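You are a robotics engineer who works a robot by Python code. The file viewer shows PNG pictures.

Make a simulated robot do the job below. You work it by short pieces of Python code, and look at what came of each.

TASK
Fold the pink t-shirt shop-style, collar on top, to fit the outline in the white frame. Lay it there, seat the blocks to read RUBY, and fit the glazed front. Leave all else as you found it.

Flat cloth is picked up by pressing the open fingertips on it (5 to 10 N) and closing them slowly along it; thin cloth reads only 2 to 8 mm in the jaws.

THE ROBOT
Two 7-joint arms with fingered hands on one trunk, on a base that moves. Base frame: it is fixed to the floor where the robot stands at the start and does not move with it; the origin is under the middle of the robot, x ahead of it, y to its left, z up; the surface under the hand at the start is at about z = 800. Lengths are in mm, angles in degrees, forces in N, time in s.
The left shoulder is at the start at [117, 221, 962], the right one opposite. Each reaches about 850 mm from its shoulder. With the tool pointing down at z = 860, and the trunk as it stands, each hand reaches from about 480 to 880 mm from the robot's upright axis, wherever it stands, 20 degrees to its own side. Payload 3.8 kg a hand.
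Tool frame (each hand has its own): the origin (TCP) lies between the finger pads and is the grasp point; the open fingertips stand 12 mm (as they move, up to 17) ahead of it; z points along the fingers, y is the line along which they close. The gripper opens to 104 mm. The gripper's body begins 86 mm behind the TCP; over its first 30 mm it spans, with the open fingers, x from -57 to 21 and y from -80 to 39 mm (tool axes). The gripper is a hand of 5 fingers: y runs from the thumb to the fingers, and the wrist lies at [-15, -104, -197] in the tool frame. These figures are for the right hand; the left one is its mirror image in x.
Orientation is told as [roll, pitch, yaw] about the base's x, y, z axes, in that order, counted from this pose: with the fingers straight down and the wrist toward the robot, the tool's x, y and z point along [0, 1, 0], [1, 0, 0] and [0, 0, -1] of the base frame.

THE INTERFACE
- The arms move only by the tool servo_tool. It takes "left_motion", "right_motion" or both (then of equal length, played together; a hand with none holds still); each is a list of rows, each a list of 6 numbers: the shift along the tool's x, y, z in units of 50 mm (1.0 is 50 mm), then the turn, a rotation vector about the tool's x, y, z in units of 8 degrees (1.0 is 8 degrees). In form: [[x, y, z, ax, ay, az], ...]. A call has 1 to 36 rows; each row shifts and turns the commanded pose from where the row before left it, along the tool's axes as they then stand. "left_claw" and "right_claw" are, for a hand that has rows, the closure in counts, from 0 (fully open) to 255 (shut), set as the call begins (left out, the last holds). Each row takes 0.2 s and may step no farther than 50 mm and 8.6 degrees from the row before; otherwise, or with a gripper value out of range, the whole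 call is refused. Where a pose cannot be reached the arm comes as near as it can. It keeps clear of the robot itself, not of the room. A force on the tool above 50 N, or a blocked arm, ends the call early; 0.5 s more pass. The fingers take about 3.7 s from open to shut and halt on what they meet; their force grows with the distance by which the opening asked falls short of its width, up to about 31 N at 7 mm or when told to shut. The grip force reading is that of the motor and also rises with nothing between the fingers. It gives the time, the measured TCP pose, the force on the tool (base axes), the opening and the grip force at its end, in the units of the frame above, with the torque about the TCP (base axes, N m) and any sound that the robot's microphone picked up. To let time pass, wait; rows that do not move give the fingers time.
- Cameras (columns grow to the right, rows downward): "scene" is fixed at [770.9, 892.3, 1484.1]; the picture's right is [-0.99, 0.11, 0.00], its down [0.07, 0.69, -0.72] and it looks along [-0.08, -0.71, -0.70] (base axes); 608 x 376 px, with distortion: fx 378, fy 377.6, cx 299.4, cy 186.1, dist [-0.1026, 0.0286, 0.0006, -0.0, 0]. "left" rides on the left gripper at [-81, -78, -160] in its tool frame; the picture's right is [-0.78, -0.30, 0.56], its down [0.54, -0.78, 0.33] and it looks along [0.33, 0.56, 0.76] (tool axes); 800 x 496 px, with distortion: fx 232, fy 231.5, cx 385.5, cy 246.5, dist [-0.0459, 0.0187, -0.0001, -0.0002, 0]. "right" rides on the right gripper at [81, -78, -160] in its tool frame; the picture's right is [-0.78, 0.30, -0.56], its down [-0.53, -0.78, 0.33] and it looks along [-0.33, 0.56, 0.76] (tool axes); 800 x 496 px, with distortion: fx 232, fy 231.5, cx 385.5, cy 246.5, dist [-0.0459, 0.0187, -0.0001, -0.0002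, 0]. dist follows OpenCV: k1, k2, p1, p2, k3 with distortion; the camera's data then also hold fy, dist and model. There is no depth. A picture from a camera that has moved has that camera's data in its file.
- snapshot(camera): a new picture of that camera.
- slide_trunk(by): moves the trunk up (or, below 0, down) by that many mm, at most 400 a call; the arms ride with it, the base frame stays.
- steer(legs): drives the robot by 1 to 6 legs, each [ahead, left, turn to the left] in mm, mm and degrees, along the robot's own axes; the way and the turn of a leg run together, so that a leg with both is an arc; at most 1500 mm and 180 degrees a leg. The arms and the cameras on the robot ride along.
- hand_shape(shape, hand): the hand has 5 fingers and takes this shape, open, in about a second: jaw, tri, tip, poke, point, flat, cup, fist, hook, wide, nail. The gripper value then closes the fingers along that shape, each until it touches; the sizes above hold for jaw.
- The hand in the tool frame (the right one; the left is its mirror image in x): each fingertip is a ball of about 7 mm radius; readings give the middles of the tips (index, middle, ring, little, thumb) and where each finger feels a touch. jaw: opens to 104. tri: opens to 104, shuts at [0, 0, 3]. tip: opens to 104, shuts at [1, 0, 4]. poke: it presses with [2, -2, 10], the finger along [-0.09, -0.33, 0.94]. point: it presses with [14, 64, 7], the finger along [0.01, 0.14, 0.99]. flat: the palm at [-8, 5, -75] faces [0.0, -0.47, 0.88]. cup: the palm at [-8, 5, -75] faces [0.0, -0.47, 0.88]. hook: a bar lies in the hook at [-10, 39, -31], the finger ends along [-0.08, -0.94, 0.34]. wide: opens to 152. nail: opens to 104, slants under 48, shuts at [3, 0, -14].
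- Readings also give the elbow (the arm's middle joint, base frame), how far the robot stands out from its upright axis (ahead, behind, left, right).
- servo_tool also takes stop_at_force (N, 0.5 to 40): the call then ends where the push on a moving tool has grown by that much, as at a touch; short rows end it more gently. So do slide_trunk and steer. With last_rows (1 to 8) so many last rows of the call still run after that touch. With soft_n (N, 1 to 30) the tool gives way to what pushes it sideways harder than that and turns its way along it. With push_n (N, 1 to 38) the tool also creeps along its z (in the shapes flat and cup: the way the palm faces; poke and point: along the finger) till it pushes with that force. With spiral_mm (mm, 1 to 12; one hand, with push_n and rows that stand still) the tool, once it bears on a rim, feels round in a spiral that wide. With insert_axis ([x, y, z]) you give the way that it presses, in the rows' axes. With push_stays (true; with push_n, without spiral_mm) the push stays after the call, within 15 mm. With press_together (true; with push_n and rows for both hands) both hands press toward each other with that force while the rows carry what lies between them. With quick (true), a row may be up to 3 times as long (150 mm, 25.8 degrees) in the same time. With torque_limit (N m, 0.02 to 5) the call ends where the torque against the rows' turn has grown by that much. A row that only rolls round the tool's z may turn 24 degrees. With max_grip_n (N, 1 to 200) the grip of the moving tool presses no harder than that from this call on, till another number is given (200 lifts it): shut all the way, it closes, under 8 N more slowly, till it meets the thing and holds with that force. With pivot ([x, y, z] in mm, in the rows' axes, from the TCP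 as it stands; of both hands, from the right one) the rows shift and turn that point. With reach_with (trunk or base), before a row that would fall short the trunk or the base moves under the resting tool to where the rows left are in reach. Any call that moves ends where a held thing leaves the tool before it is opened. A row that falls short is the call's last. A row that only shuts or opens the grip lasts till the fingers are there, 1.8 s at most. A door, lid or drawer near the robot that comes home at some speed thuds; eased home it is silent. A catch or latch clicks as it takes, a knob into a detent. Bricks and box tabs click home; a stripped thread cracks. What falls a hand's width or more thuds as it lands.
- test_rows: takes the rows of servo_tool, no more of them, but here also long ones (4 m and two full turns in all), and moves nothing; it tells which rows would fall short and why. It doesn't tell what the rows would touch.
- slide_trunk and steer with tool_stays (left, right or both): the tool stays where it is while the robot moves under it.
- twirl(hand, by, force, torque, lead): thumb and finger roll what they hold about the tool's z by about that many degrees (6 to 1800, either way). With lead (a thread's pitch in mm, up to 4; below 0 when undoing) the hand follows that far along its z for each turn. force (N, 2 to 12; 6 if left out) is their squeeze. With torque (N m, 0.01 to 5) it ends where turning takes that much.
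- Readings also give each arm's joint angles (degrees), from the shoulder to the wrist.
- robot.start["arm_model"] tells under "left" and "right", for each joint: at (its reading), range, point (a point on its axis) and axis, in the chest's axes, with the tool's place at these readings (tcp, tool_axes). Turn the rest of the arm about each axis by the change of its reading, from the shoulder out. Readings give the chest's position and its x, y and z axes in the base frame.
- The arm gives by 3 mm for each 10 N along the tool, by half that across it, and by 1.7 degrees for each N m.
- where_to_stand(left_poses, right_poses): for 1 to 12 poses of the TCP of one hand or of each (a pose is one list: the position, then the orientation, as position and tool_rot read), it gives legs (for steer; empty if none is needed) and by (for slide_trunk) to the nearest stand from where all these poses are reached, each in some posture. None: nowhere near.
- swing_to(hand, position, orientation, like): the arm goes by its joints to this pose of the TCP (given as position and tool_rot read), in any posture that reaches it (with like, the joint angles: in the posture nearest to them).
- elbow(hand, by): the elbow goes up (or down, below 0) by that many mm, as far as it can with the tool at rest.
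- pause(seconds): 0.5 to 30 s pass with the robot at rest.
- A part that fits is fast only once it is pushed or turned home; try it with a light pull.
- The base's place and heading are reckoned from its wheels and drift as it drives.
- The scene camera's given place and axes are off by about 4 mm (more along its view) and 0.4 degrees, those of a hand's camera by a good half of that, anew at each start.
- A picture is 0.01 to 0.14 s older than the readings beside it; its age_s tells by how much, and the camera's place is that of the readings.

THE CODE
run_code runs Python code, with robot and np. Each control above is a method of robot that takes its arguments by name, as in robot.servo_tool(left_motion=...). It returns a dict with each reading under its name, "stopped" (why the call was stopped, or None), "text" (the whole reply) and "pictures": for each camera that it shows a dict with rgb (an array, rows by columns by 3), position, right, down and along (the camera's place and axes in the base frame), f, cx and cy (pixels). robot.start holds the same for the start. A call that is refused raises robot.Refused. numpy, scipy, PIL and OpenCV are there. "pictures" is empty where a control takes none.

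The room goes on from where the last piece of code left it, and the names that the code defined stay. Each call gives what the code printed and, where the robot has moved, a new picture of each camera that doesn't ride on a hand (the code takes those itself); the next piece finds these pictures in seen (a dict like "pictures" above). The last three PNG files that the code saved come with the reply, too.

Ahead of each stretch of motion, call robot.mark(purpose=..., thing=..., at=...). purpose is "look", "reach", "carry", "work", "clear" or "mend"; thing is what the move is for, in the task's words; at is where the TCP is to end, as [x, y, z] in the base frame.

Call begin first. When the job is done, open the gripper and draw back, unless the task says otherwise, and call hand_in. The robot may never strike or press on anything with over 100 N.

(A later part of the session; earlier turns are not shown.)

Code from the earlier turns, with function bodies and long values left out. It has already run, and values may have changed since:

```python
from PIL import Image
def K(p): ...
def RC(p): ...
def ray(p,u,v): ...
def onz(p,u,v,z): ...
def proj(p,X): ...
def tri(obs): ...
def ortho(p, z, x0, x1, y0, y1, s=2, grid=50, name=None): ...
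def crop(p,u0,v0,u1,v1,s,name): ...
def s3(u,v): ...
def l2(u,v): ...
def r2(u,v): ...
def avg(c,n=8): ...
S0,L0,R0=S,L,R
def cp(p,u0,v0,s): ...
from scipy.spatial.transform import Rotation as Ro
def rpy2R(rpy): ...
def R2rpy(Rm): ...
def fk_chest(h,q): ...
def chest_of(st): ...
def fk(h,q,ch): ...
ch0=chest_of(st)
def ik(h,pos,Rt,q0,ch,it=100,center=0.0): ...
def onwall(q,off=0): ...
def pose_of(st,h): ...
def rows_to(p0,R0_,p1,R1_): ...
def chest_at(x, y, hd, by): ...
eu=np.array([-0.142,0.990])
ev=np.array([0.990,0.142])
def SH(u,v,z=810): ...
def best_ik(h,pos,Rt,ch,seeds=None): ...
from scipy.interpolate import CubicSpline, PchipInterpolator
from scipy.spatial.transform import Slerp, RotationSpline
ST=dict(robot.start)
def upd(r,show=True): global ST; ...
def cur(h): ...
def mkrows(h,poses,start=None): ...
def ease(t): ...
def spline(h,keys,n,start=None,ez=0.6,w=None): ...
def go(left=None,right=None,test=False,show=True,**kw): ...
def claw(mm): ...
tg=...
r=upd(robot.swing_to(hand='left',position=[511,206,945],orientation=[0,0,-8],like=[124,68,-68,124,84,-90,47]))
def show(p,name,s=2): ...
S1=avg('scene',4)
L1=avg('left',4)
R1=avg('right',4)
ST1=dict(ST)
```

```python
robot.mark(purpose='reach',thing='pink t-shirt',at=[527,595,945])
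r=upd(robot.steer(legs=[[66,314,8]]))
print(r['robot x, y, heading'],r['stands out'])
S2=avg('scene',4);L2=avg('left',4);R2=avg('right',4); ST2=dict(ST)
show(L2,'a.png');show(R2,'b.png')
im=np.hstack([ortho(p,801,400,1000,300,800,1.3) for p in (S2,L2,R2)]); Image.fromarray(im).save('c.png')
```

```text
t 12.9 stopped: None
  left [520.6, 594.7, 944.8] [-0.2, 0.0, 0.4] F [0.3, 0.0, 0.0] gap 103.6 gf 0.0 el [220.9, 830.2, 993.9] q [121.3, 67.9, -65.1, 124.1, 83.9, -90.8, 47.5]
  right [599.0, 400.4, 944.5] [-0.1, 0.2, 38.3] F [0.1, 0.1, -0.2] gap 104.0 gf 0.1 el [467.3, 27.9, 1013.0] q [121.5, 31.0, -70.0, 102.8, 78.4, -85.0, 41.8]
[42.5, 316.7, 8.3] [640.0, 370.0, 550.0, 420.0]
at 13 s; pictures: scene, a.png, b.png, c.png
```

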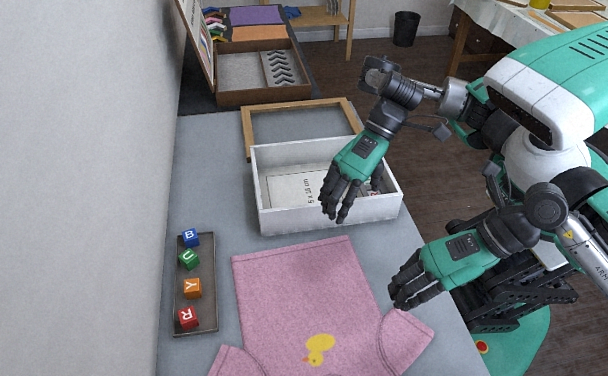

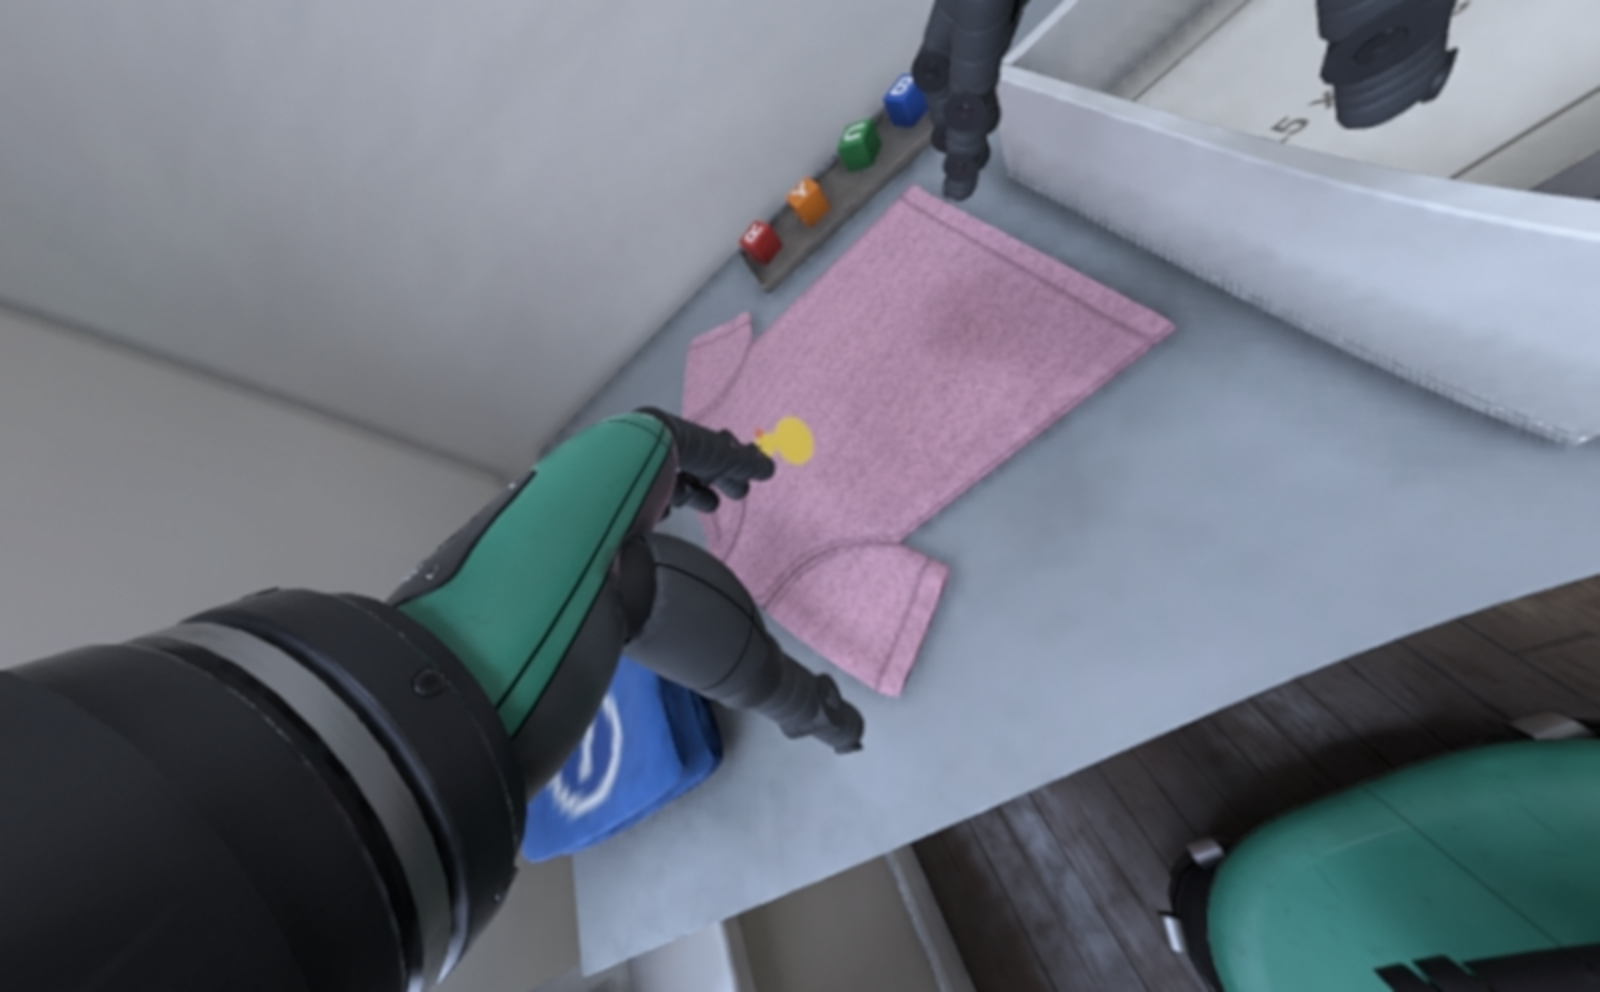

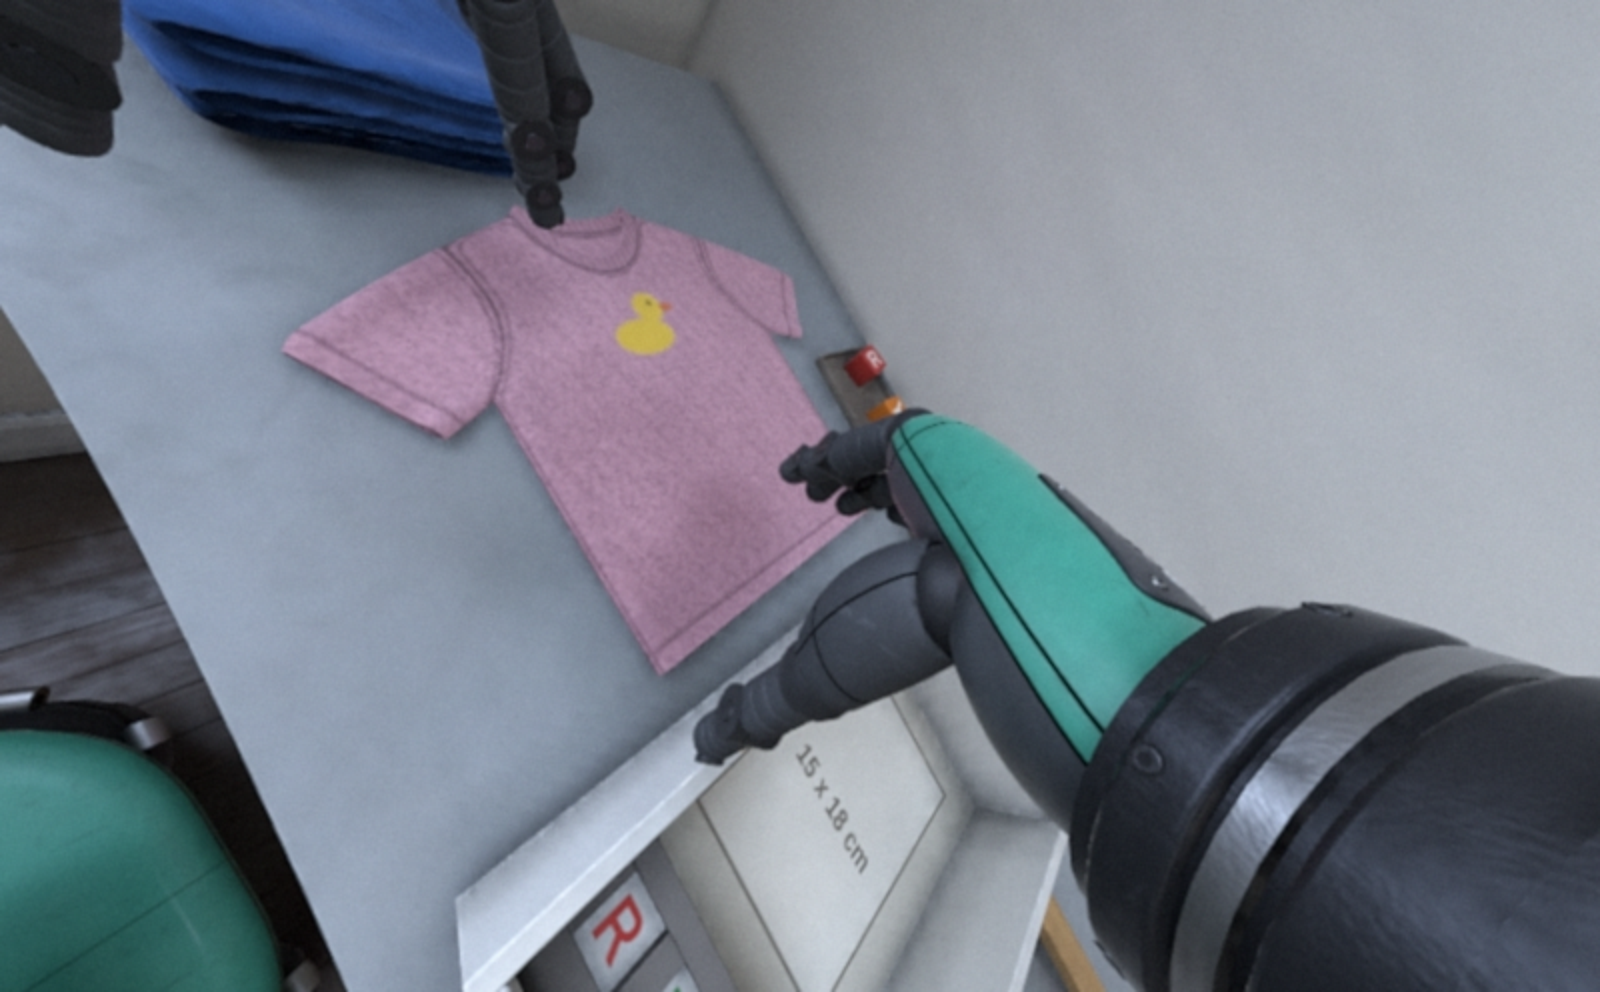

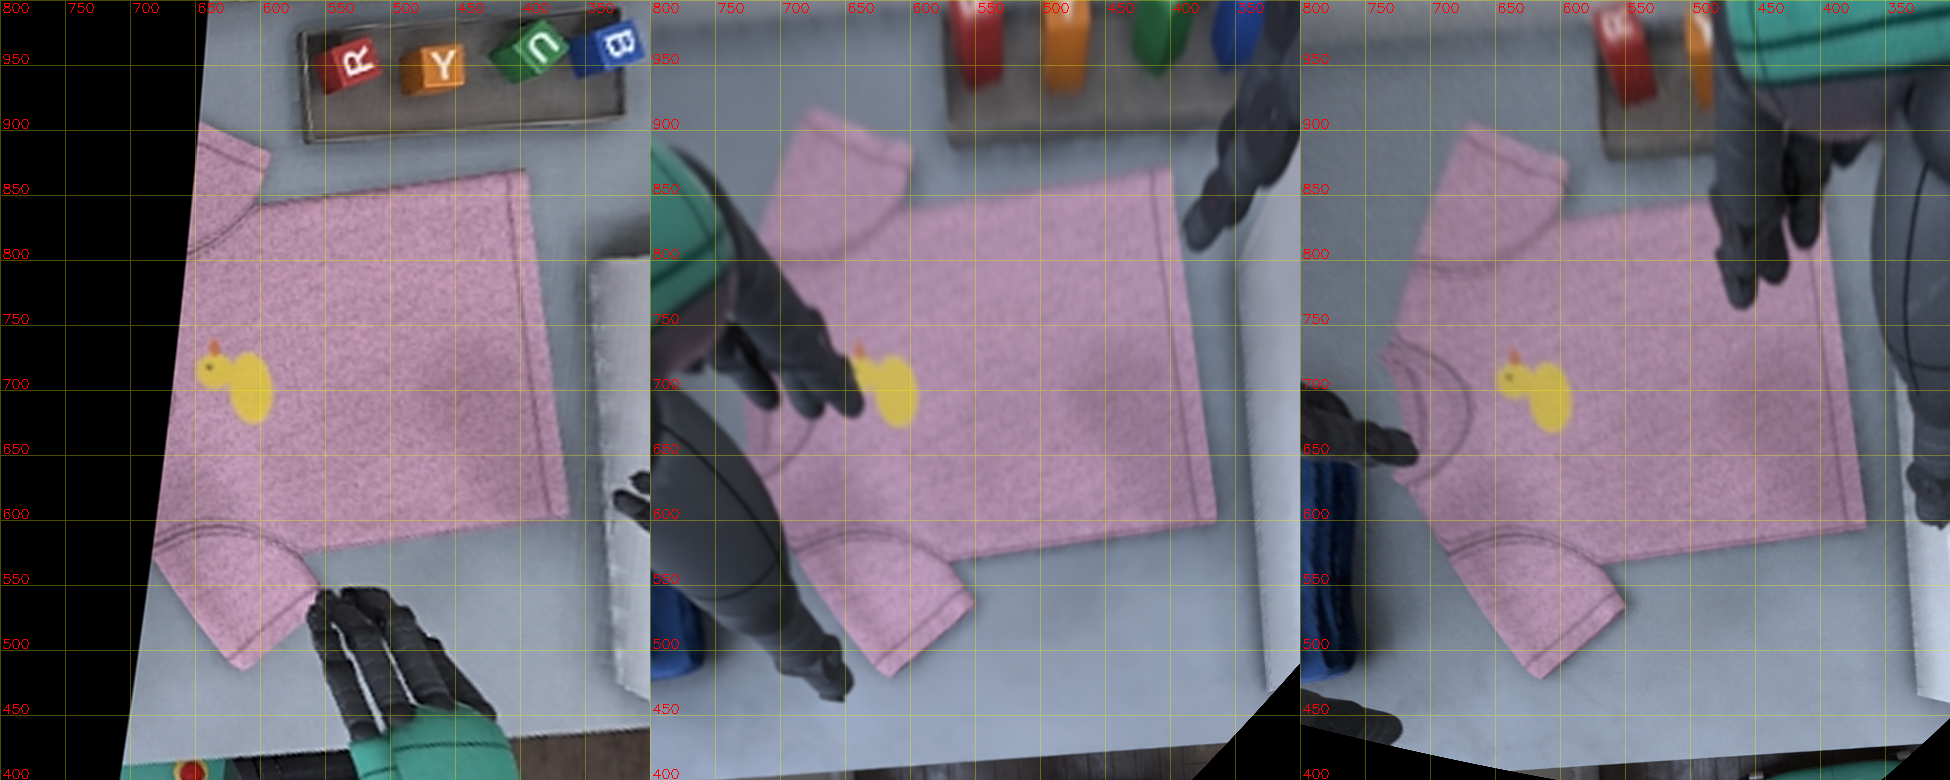

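```python
HC=np.array([730,383.])
def UV(p): d=np.array(p[:2])-HC; return np.array([d@eu,d@ev])
pl=SH(245,-168,830); pr=SH(34,-111,830)
Lp=spline('left',[(pl,[0,0,8])],11); Rp=spline('right',[(pr,[0,0,28])],11)
go(Lp,Rp,test=True)
robot.mark(purpose='reach',thing='pink t-shirt',at=pl.round().tolist())
r=go(Lp,Rp,left_claw=claw(40),right_claw=claw(33))
print(r['left_fingertips'],r['right_fingertips'],list(r['pictures']))
def tips(h):
    p,Rm=cur(h); return np.array(ST[h+'_fingertips'])@Rm.T+p
print(tips('left').round(0),tips('right').round(0))
def snap(n=2):
    global Sx,Lx,Rx
    Sx=avg('scene',n);Lx=avg('left',n);Rx=avg('right',n); LOG.append((dict(ST),Sx,Lx,Rx)); return Sx,Lx,Rx
LOG=[(dict(robot.start),S0,L0,R0),(ST1,S1,L1,R1),(ST2,S2,L2,R2)]
snap(); show(Lx,'a.png');show(Rx,'b.png')
```

```text
every row is in reach
left fingertips at the last pose, as now bent (base frame): [[587.0, 604.0, 827.0], [585.0, 621.0, 826.0], [584.0, 638.0, 830.0], [579.0, 652.0, 849.0], [470.0, 594.0, 828.0]]
right fingertips at the last pose, as now bent (base frame): [[664.0, 434.0, 827.0], [673.0, 419.0, 826.0], [681.0, 404.0, 830.0], [686.0, 390.0, 849.0], [563.0, 373.0, 828.0]]
left_motion max step 13.6 0.9
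right_motion max step 13.6 1.2
t 15.7 stopped: None
  left [528.9, 601.5, 830.0] [-0.1, 0.0, 7.9] F [-0.1, 0.2, 0.1] gap 38.0 gf 0.0 el [202.0, 837.2, 961.0] q [108.1, 72.7, -72.1, 132.4, 66.7, -81.7, 59.1]
  right [615.3, 401.1, 829.3] [0.1, 0.0, 28.2] F [-0.2, 0.2, -0.1] gap 35.0 gf 0.0 el [470.0, 20.1, 965.1] q [112.3, 32.9, -78.9, 108.9, 62.9, -79.4, 56.4]
 extra {"left joints allow a turn about the tool's z of": [220.0, -120.0], "right joints allow a turn about the tool's z of": [150.0, -140.0]}
[[-6.0, 27.1, 4.6], [10.7, 26.9, 4.1], [26.7, 27.9, -0.5], [41.6, 30.4, -11.5], [0.5, -27.9, 3.3]] [[6.8, 23.7, 4.3], [-11.5, 23.4, 4.7], [-26.9, 24.3, 0.1], [-43.8, 27.0, -12.2], [0.3, -24.8, 2.9]] []
[[557. 599. 825.]
 [554. 616. 826.]
 [553. 632. 830.]
 [553. 647. 841.]
 [501. 598. 827.]] [[633. 418. 825.]
 [641. 402. 825.]
 [649. 389. 829.]
 [660. 375. 841.]
 [593. 390. 826.]]
at 16 s; pictures: scene, a.png, b.png
```

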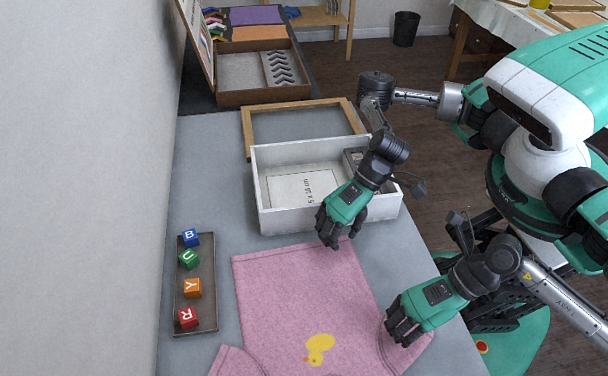

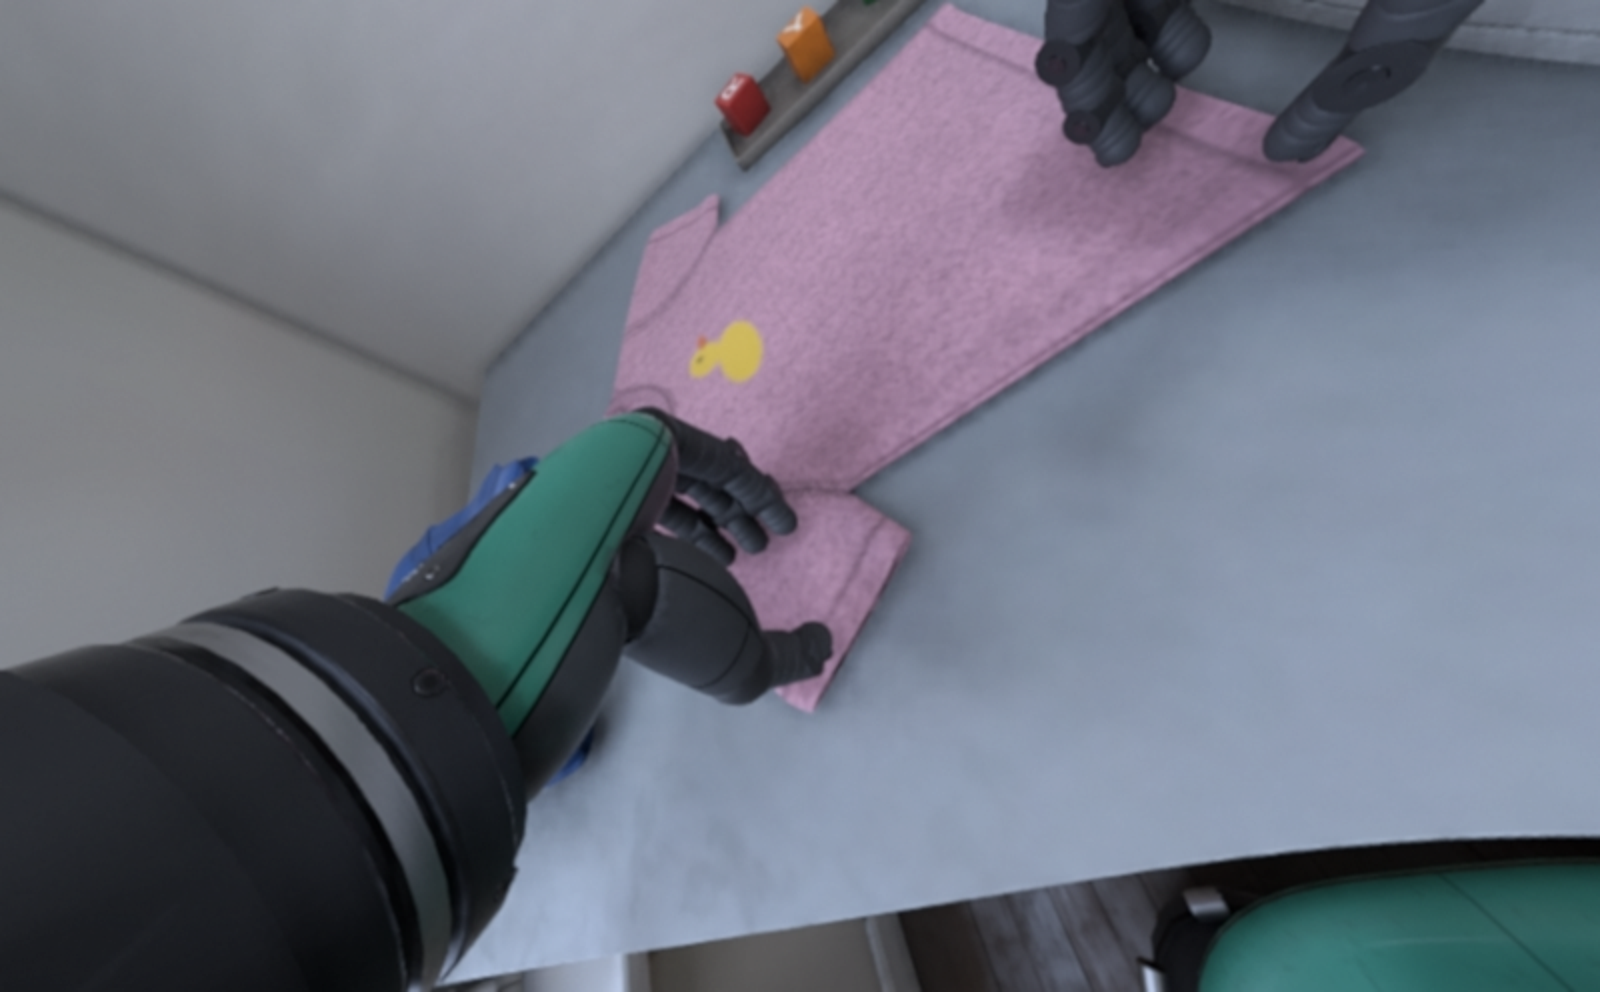

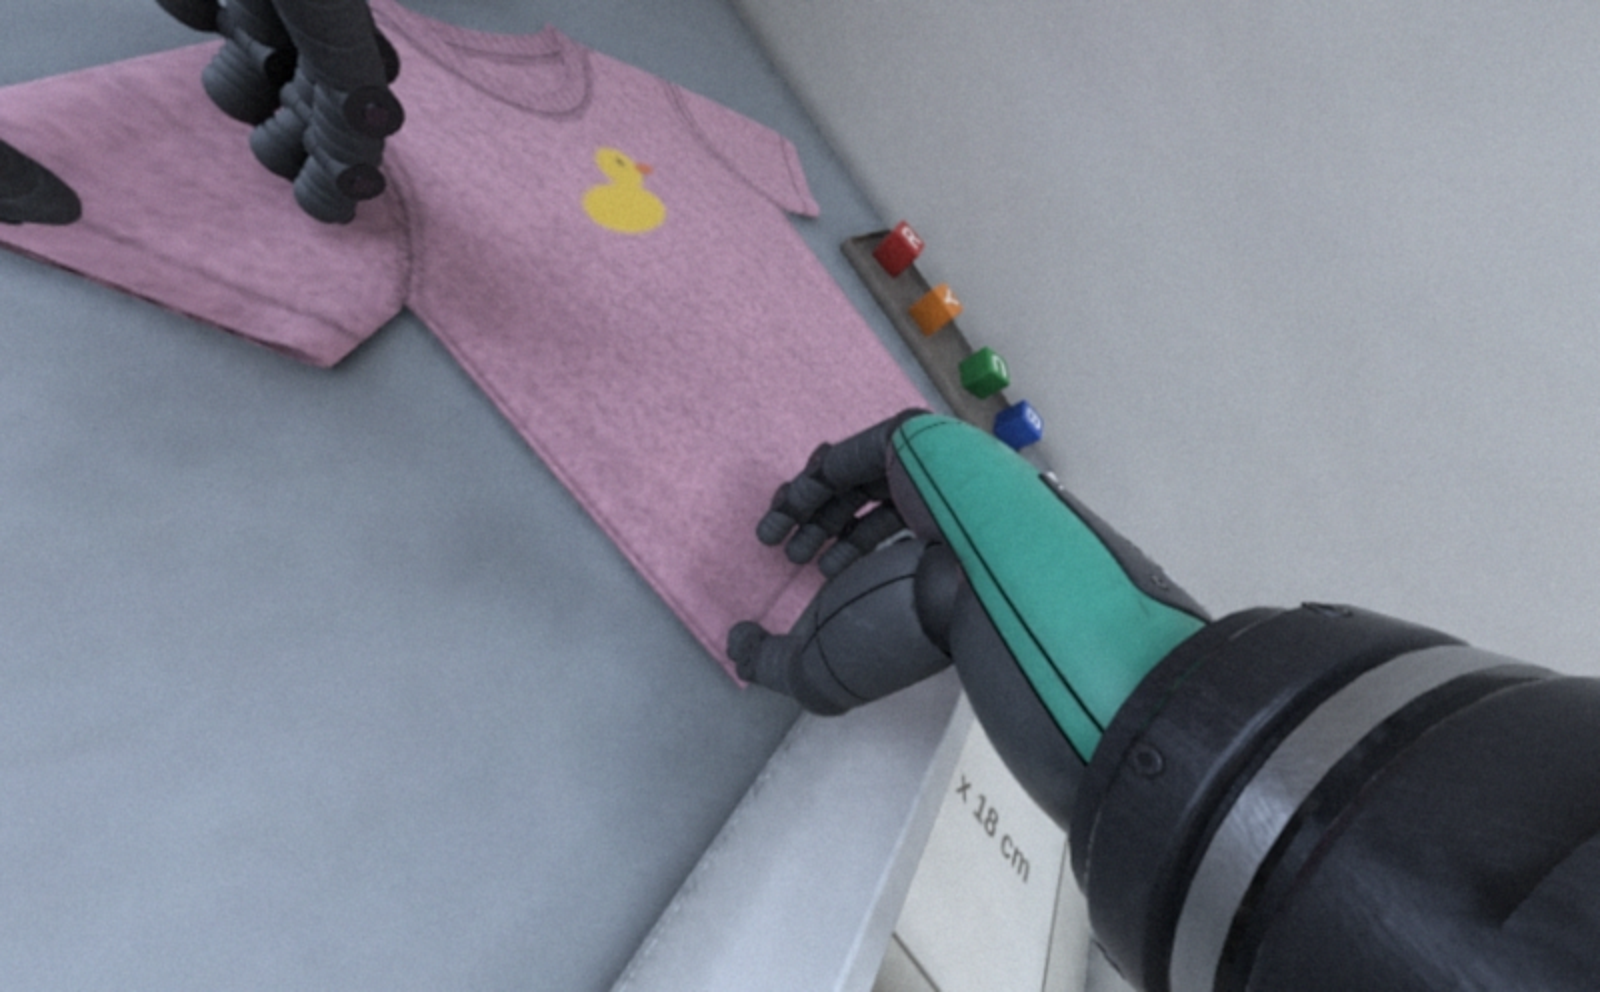

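```python
Rz=avg('right',10); Lz=avg('left',10)
crop(Rz,0,90,240,210,7,'a.png'); crop(Rz,170,0,420,130,7,'b.png'); crop(Lz,370,0,700,370,4,'c.png')
```

```text
at 16 s; pictures: a.png, b.png, c.png
```

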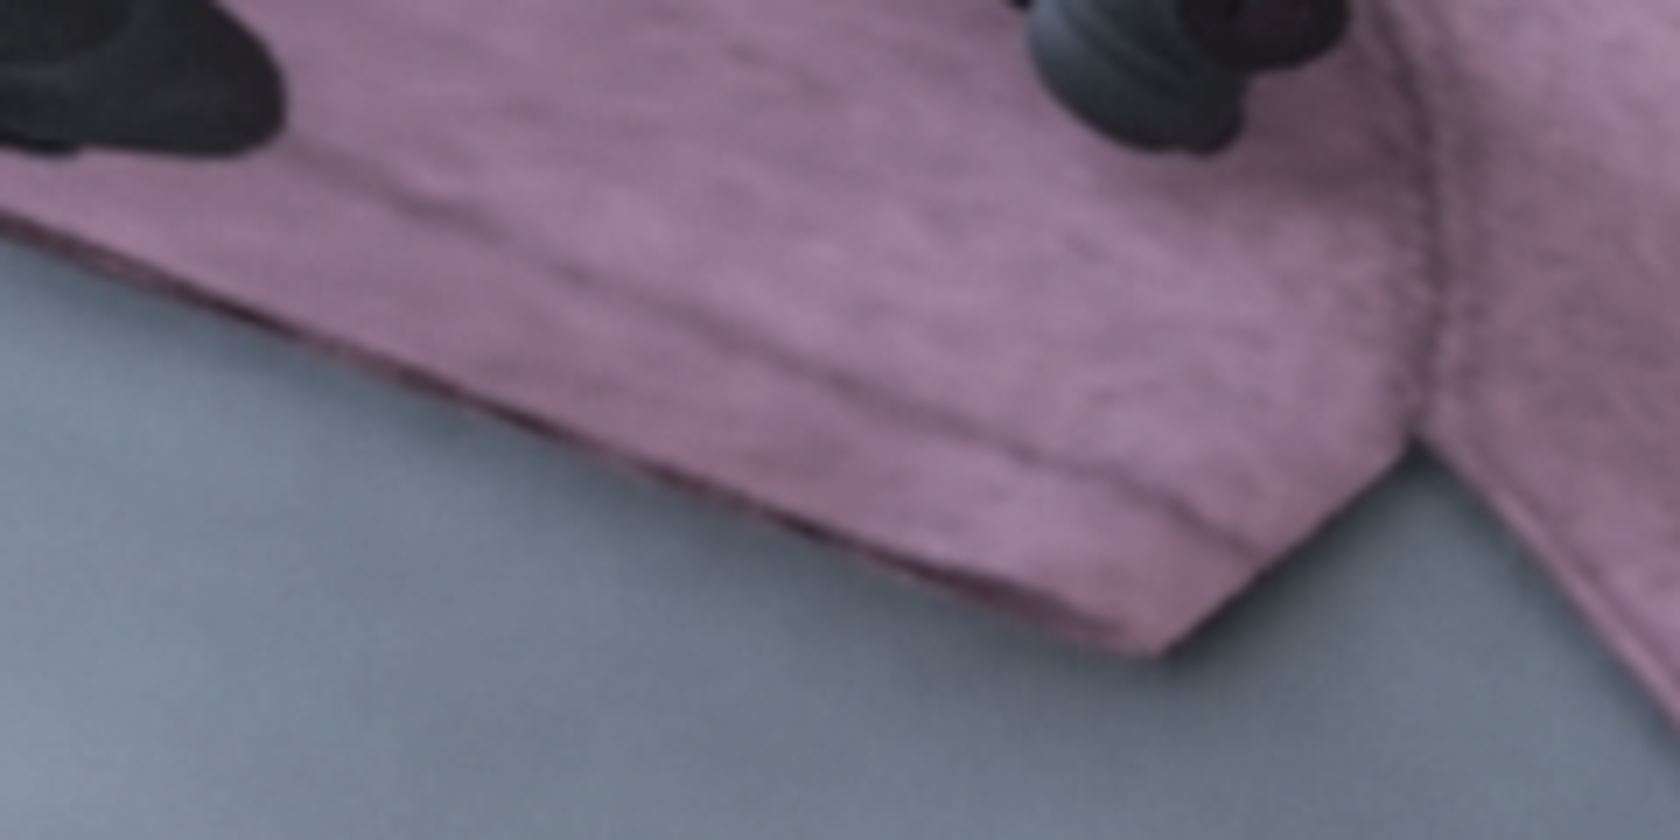

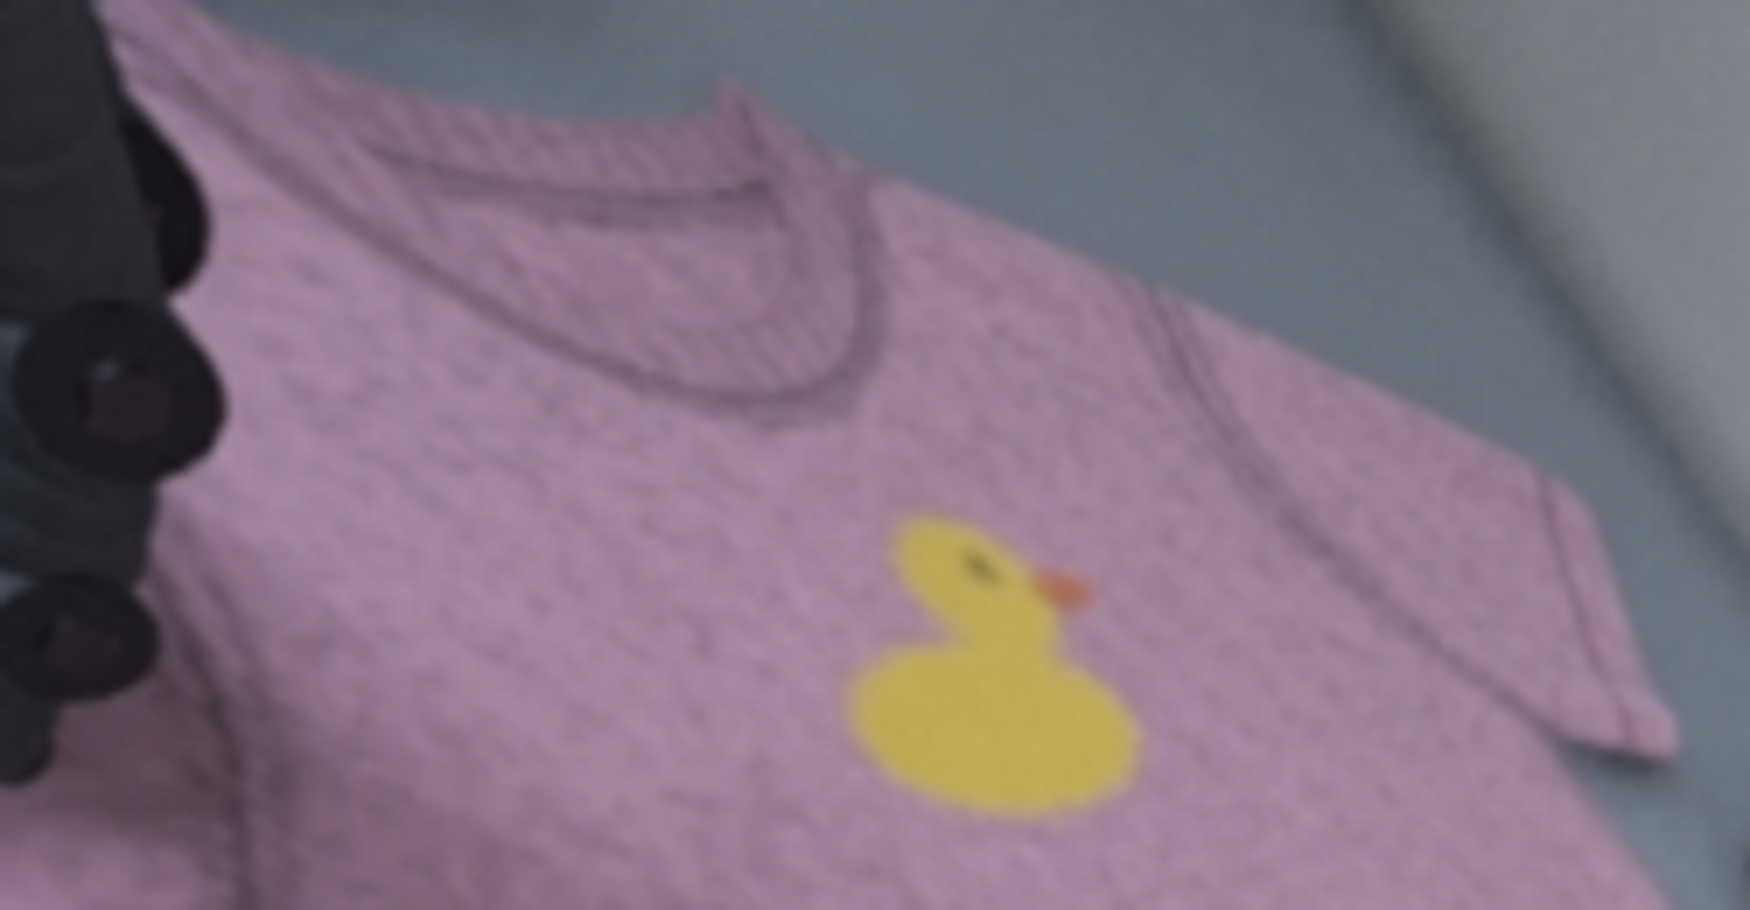

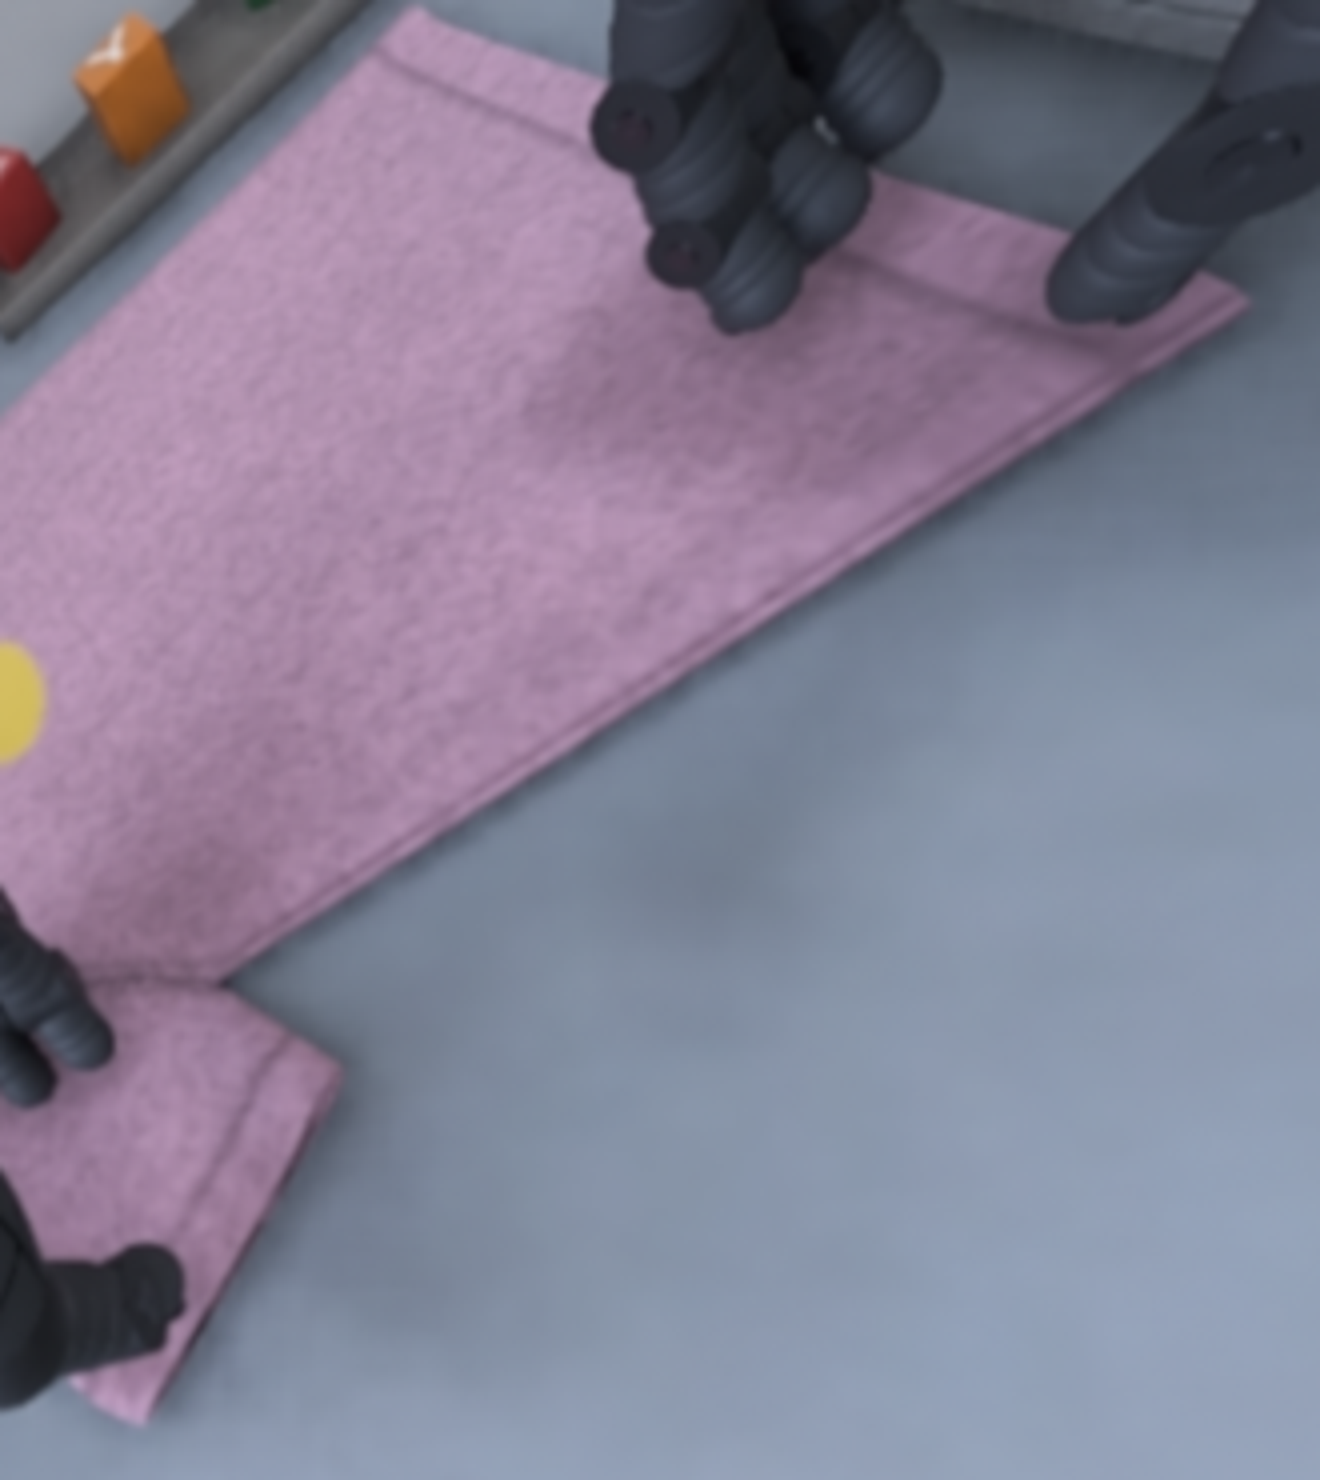

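```python
pl=SH(317,-68,823); pr=SH(25,-68,823)
ml=(cur('left')[0]+pl)/2+[0,0,8]; mr=(cur('right')[0]+pr)/2+[0,0,6]
Lp=spline('left',[(ml,[0,0,8]),(pl,[0,0,8])],6); Rp=spline('right',[(mr,[0,0,24]),(pr,[0,0,19])],6)
go(Lp,Rp,test=True)
robot.mark(purpose='reach',thing='pink t-shirt',at=pl.round().tolist())
r=go(Lp,Rp,left_claw=claw(43),right_claw=claw(43))
print(tips('left').round(0),tips('right').round(0))
snap(); show(Lx,'a.png');show(Rx,'b.png')
```

```text
every row is in reach
left fingertips at the last pose, as now bent (base frame): [[645.0, 686.0, 819.0], [642.0, 703.0, 820.0], [641.0, 719.0, 824.0], [641.0, 734.0, 836.0], [589.0, 684.0, 821.0]]
right fingertips at the last pose, as now bent (base frame): [[680.0, 411.0, 820.0], [685.0, 395.0, 820.0], [691.0, 380.0, 824.0], [699.0, 366.0, 836.0], [635.0, 390.0, 821.0]]
left_motion max step 26.1 0.1
right_motion max step 9.6 1.9
t 17.4 stopped: None
  left [617.4, 687.8, 823.3] [0.0, 0.1, 7.8] F [0.2, 0.1, -0.1] gap 41.6 gf 0.1 el [222.1, 830.9, 955.9] q [106.8, 68.7, -73.6, 108.6, 68.1, -72.5, 40.7]
  right [659.2, 398.0, 823.5] [0.0, 0.0, 18.9] F [-0.1, 0.1, -0.1] gap 43.6 gf 0.1 el [475.1, 38.0, 963.9] q [112.0, 29.3, -79.9, 100.1, 59.4, -81.0, 60.0]
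 extra {"left joints allow a turn about the tool's z of": [130.0, -160.0], "right joints allow a turn about the tool's z of": [120.0, -130.0]}
[[646. 686. 820.]
 [644. 702. 820.]
 [643. 718. 823.]
 [643. 735. 834.]
 [589. 683. 820.]] [[685. 413. 819.]
 [690. 398. 820.]
 [695. 382. 824.]
 [702. 367. 835.]
 [630. 388. 820.]]
at 17 s; pictures: scene, a.png, b.png
```

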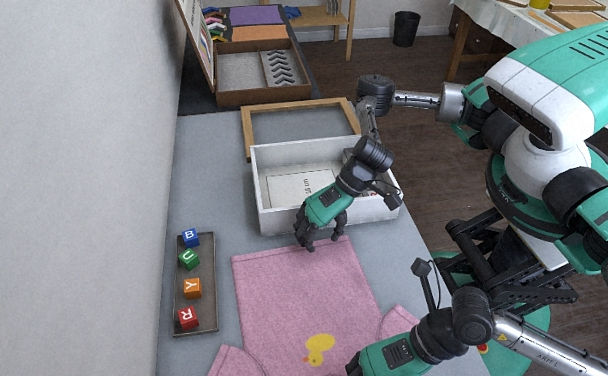

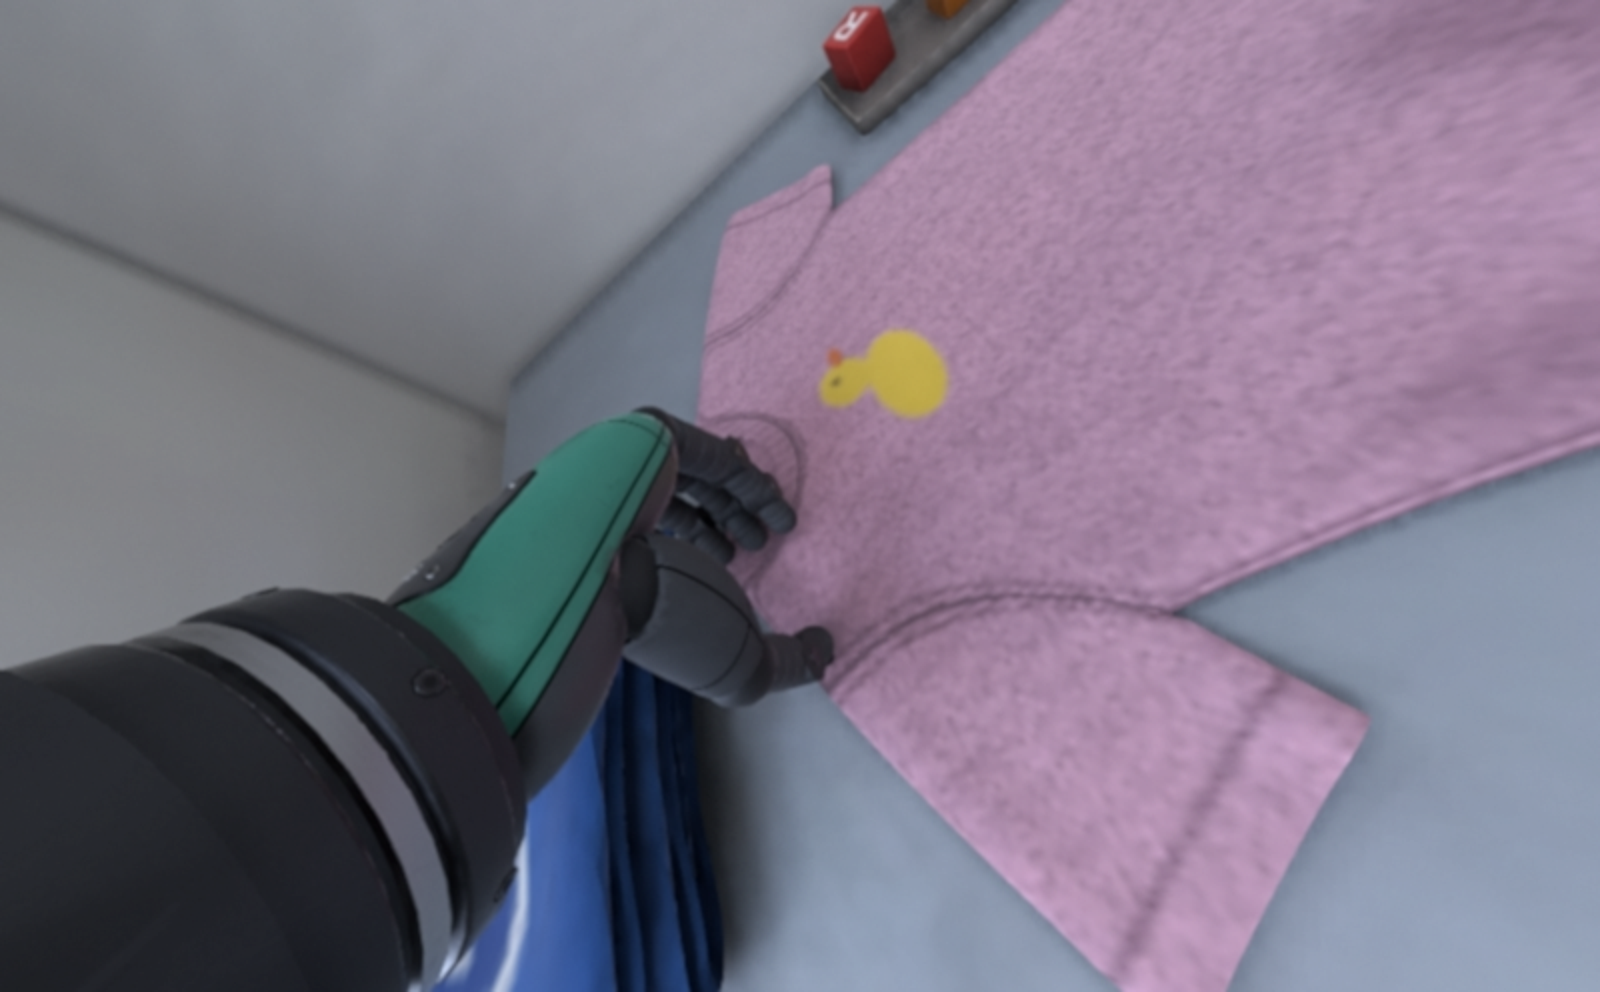

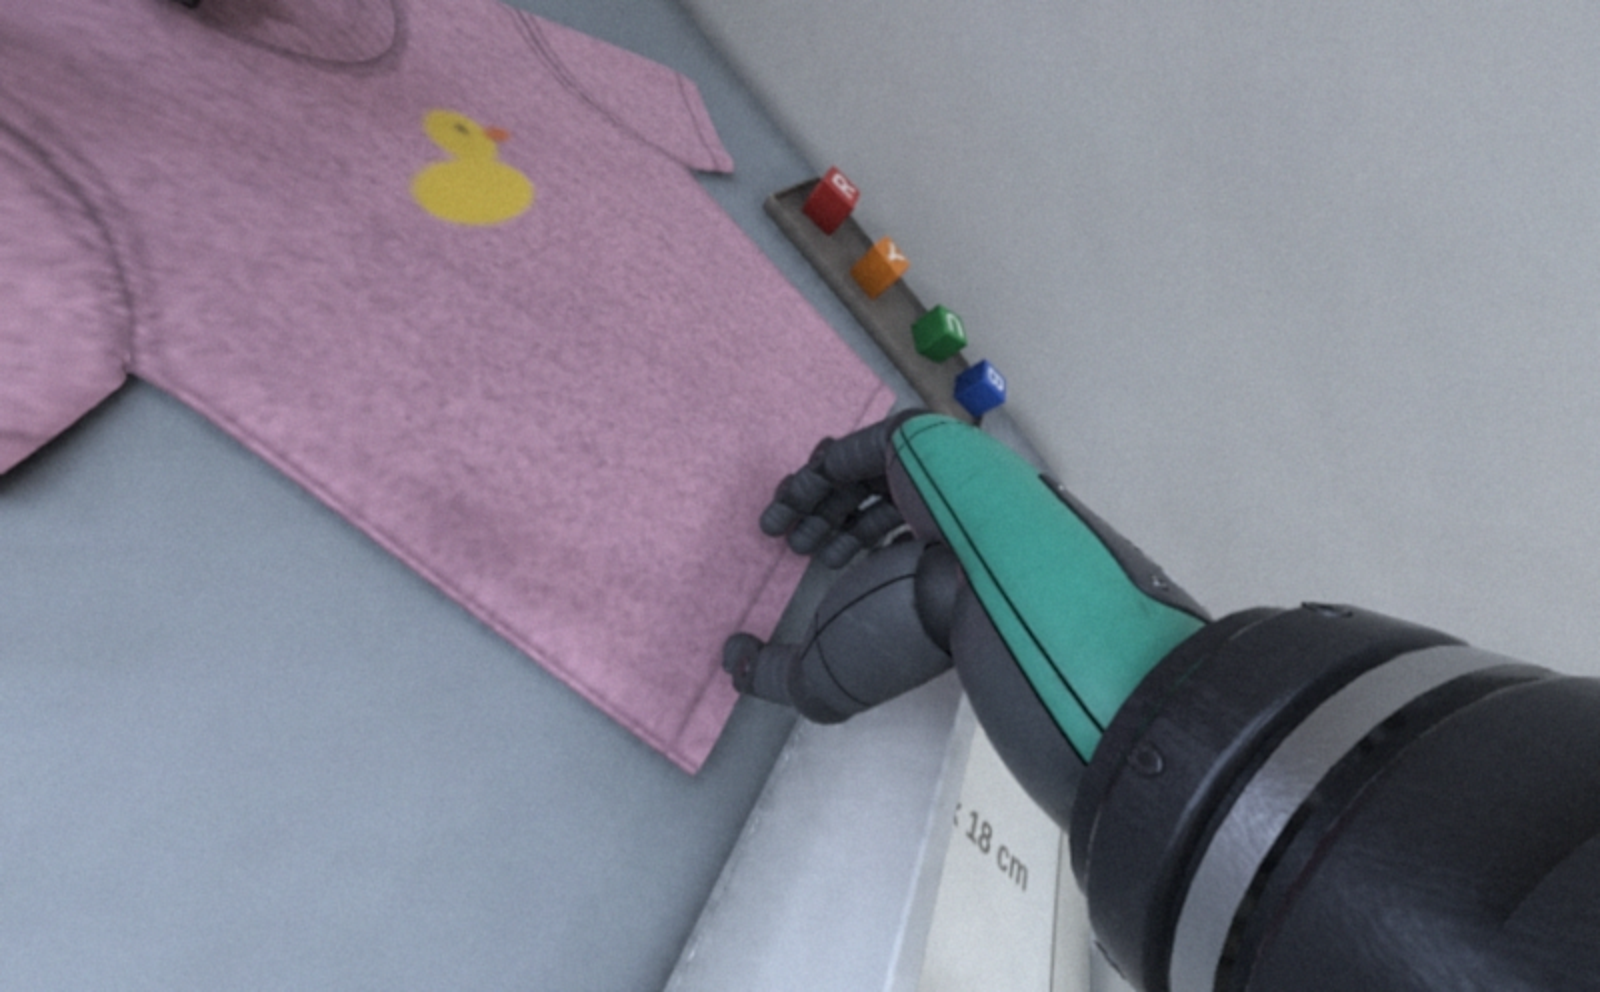

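```python
Z=[0,0,0,0,0,0]
robot.mark(purpose='reach',thing='pink t-shirt',at=[617,688,812])
r=upd(robot.servo_tool(left_motion=[Z]*5,right_motion=[Z]*5,push_n=8))
print(tips('left').round(0),tips('right').round(0))
```

```text
t 18.9 stopped: None
  left [617.2, 687.6, 815.6] [0.0, -0.3, 7.9] F [-0.2, 0.8, 7.8] gap 42.6 gf 0.0 el [221.0, 831.9, 953.9] q [105.6, 69.0, -73.9, 109.0, 67.0, -71.2, 41.3]
  right [659.0, 397.4, 809.2] [0.0, -0.2, 19.0] F [0.1, 0.3, 5.5] gap 44.2 gf 0.1 el [475.1, 36.8, 957.1] q [110.4, 29.6, -80.6, 100.6, 57.8, -79.8, 60.6]
 extra {'left_mean force': [0.16, 0.41, 4.18], 'right_mean force': [0.0, 0.18, 1.37], "left joints allow a turn about the tool's z of": [130.0, -160.0], "right joints allow a turn about the tool's z of": [120.0, -130.0]}
[[646. 686. 812.]
 [643. 702. 812.]
 [642. 718. 816.]
 [642. 735. 827.]
 [588. 683. 812.]] [[684. 413. 805.]
 [690. 397. 806.]
 [695. 381. 810.]
 [702. 367. 821.]
 [631. 388. 806.]]
at 19 s; pictures: scene
```

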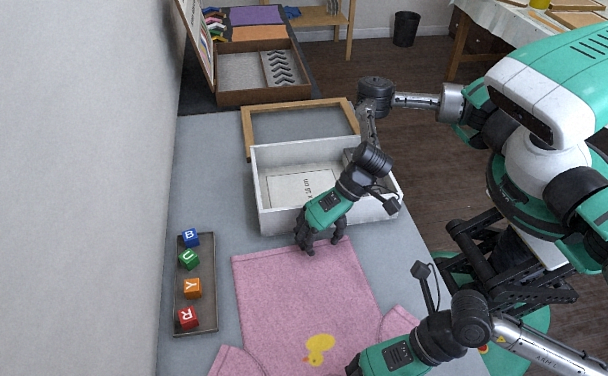

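```python
robot.mark(purpose='work',thing='pink t-shirt',at=[617,688,815])
r=upd(robot.servo_tool(left_motion=[Z]*10,right_motion=[Z]*10,push_n=8,left_claw=255,right_claw=255))
print(tips('left').round(0),tips('right').round(0))
snap(); show(Lx,'a.png');show(Rx,'b.png')
```

```text
t 23.0 stopped: None
  left [617.2, 687.8, 815.9] [0.0, -0.4, 7.9] F [0.1, 1.1, 7.8] gap 0.0 gf 31.1 el [221.2, 831.8, 953.0] q [105.5, 69.0, -73.7, 109.0, 67.0, -71.2, 41.2]
  right [658.8, 397.2, 810.1] [-0.1, -0.4, 18.9] F [0.1, -0.4, 8.0] gap 0.0 gf 31.1 el [474.9, 36.0, 955.9] q [110.4, 29.6, -80.5, 100.7, 57.5, -79.9, 60.7]
 extra {'left_mean force': [0.22, 0.87, 7.76], 'right_mean force': [-0.11, -0.46, 7.94], "left joints allow a turn about the tool's z of": [130.0, -160.0], "right joints allow a turn about the tool's z of": [120.0, -130.0]}
[[622. 682. 811.]
 [621. 695. 812.]
 [614. 715. 815.]
 [613. 730. 829.]
 [607. 686. 811.]] [[662. 404. 805.]
 [665. 392. 805.]
 [667. 371. 809.]
 [675. 357. 822.]
 [650. 395. 806.]]
at 23 s; pictures: scene, a.png, b.png
```

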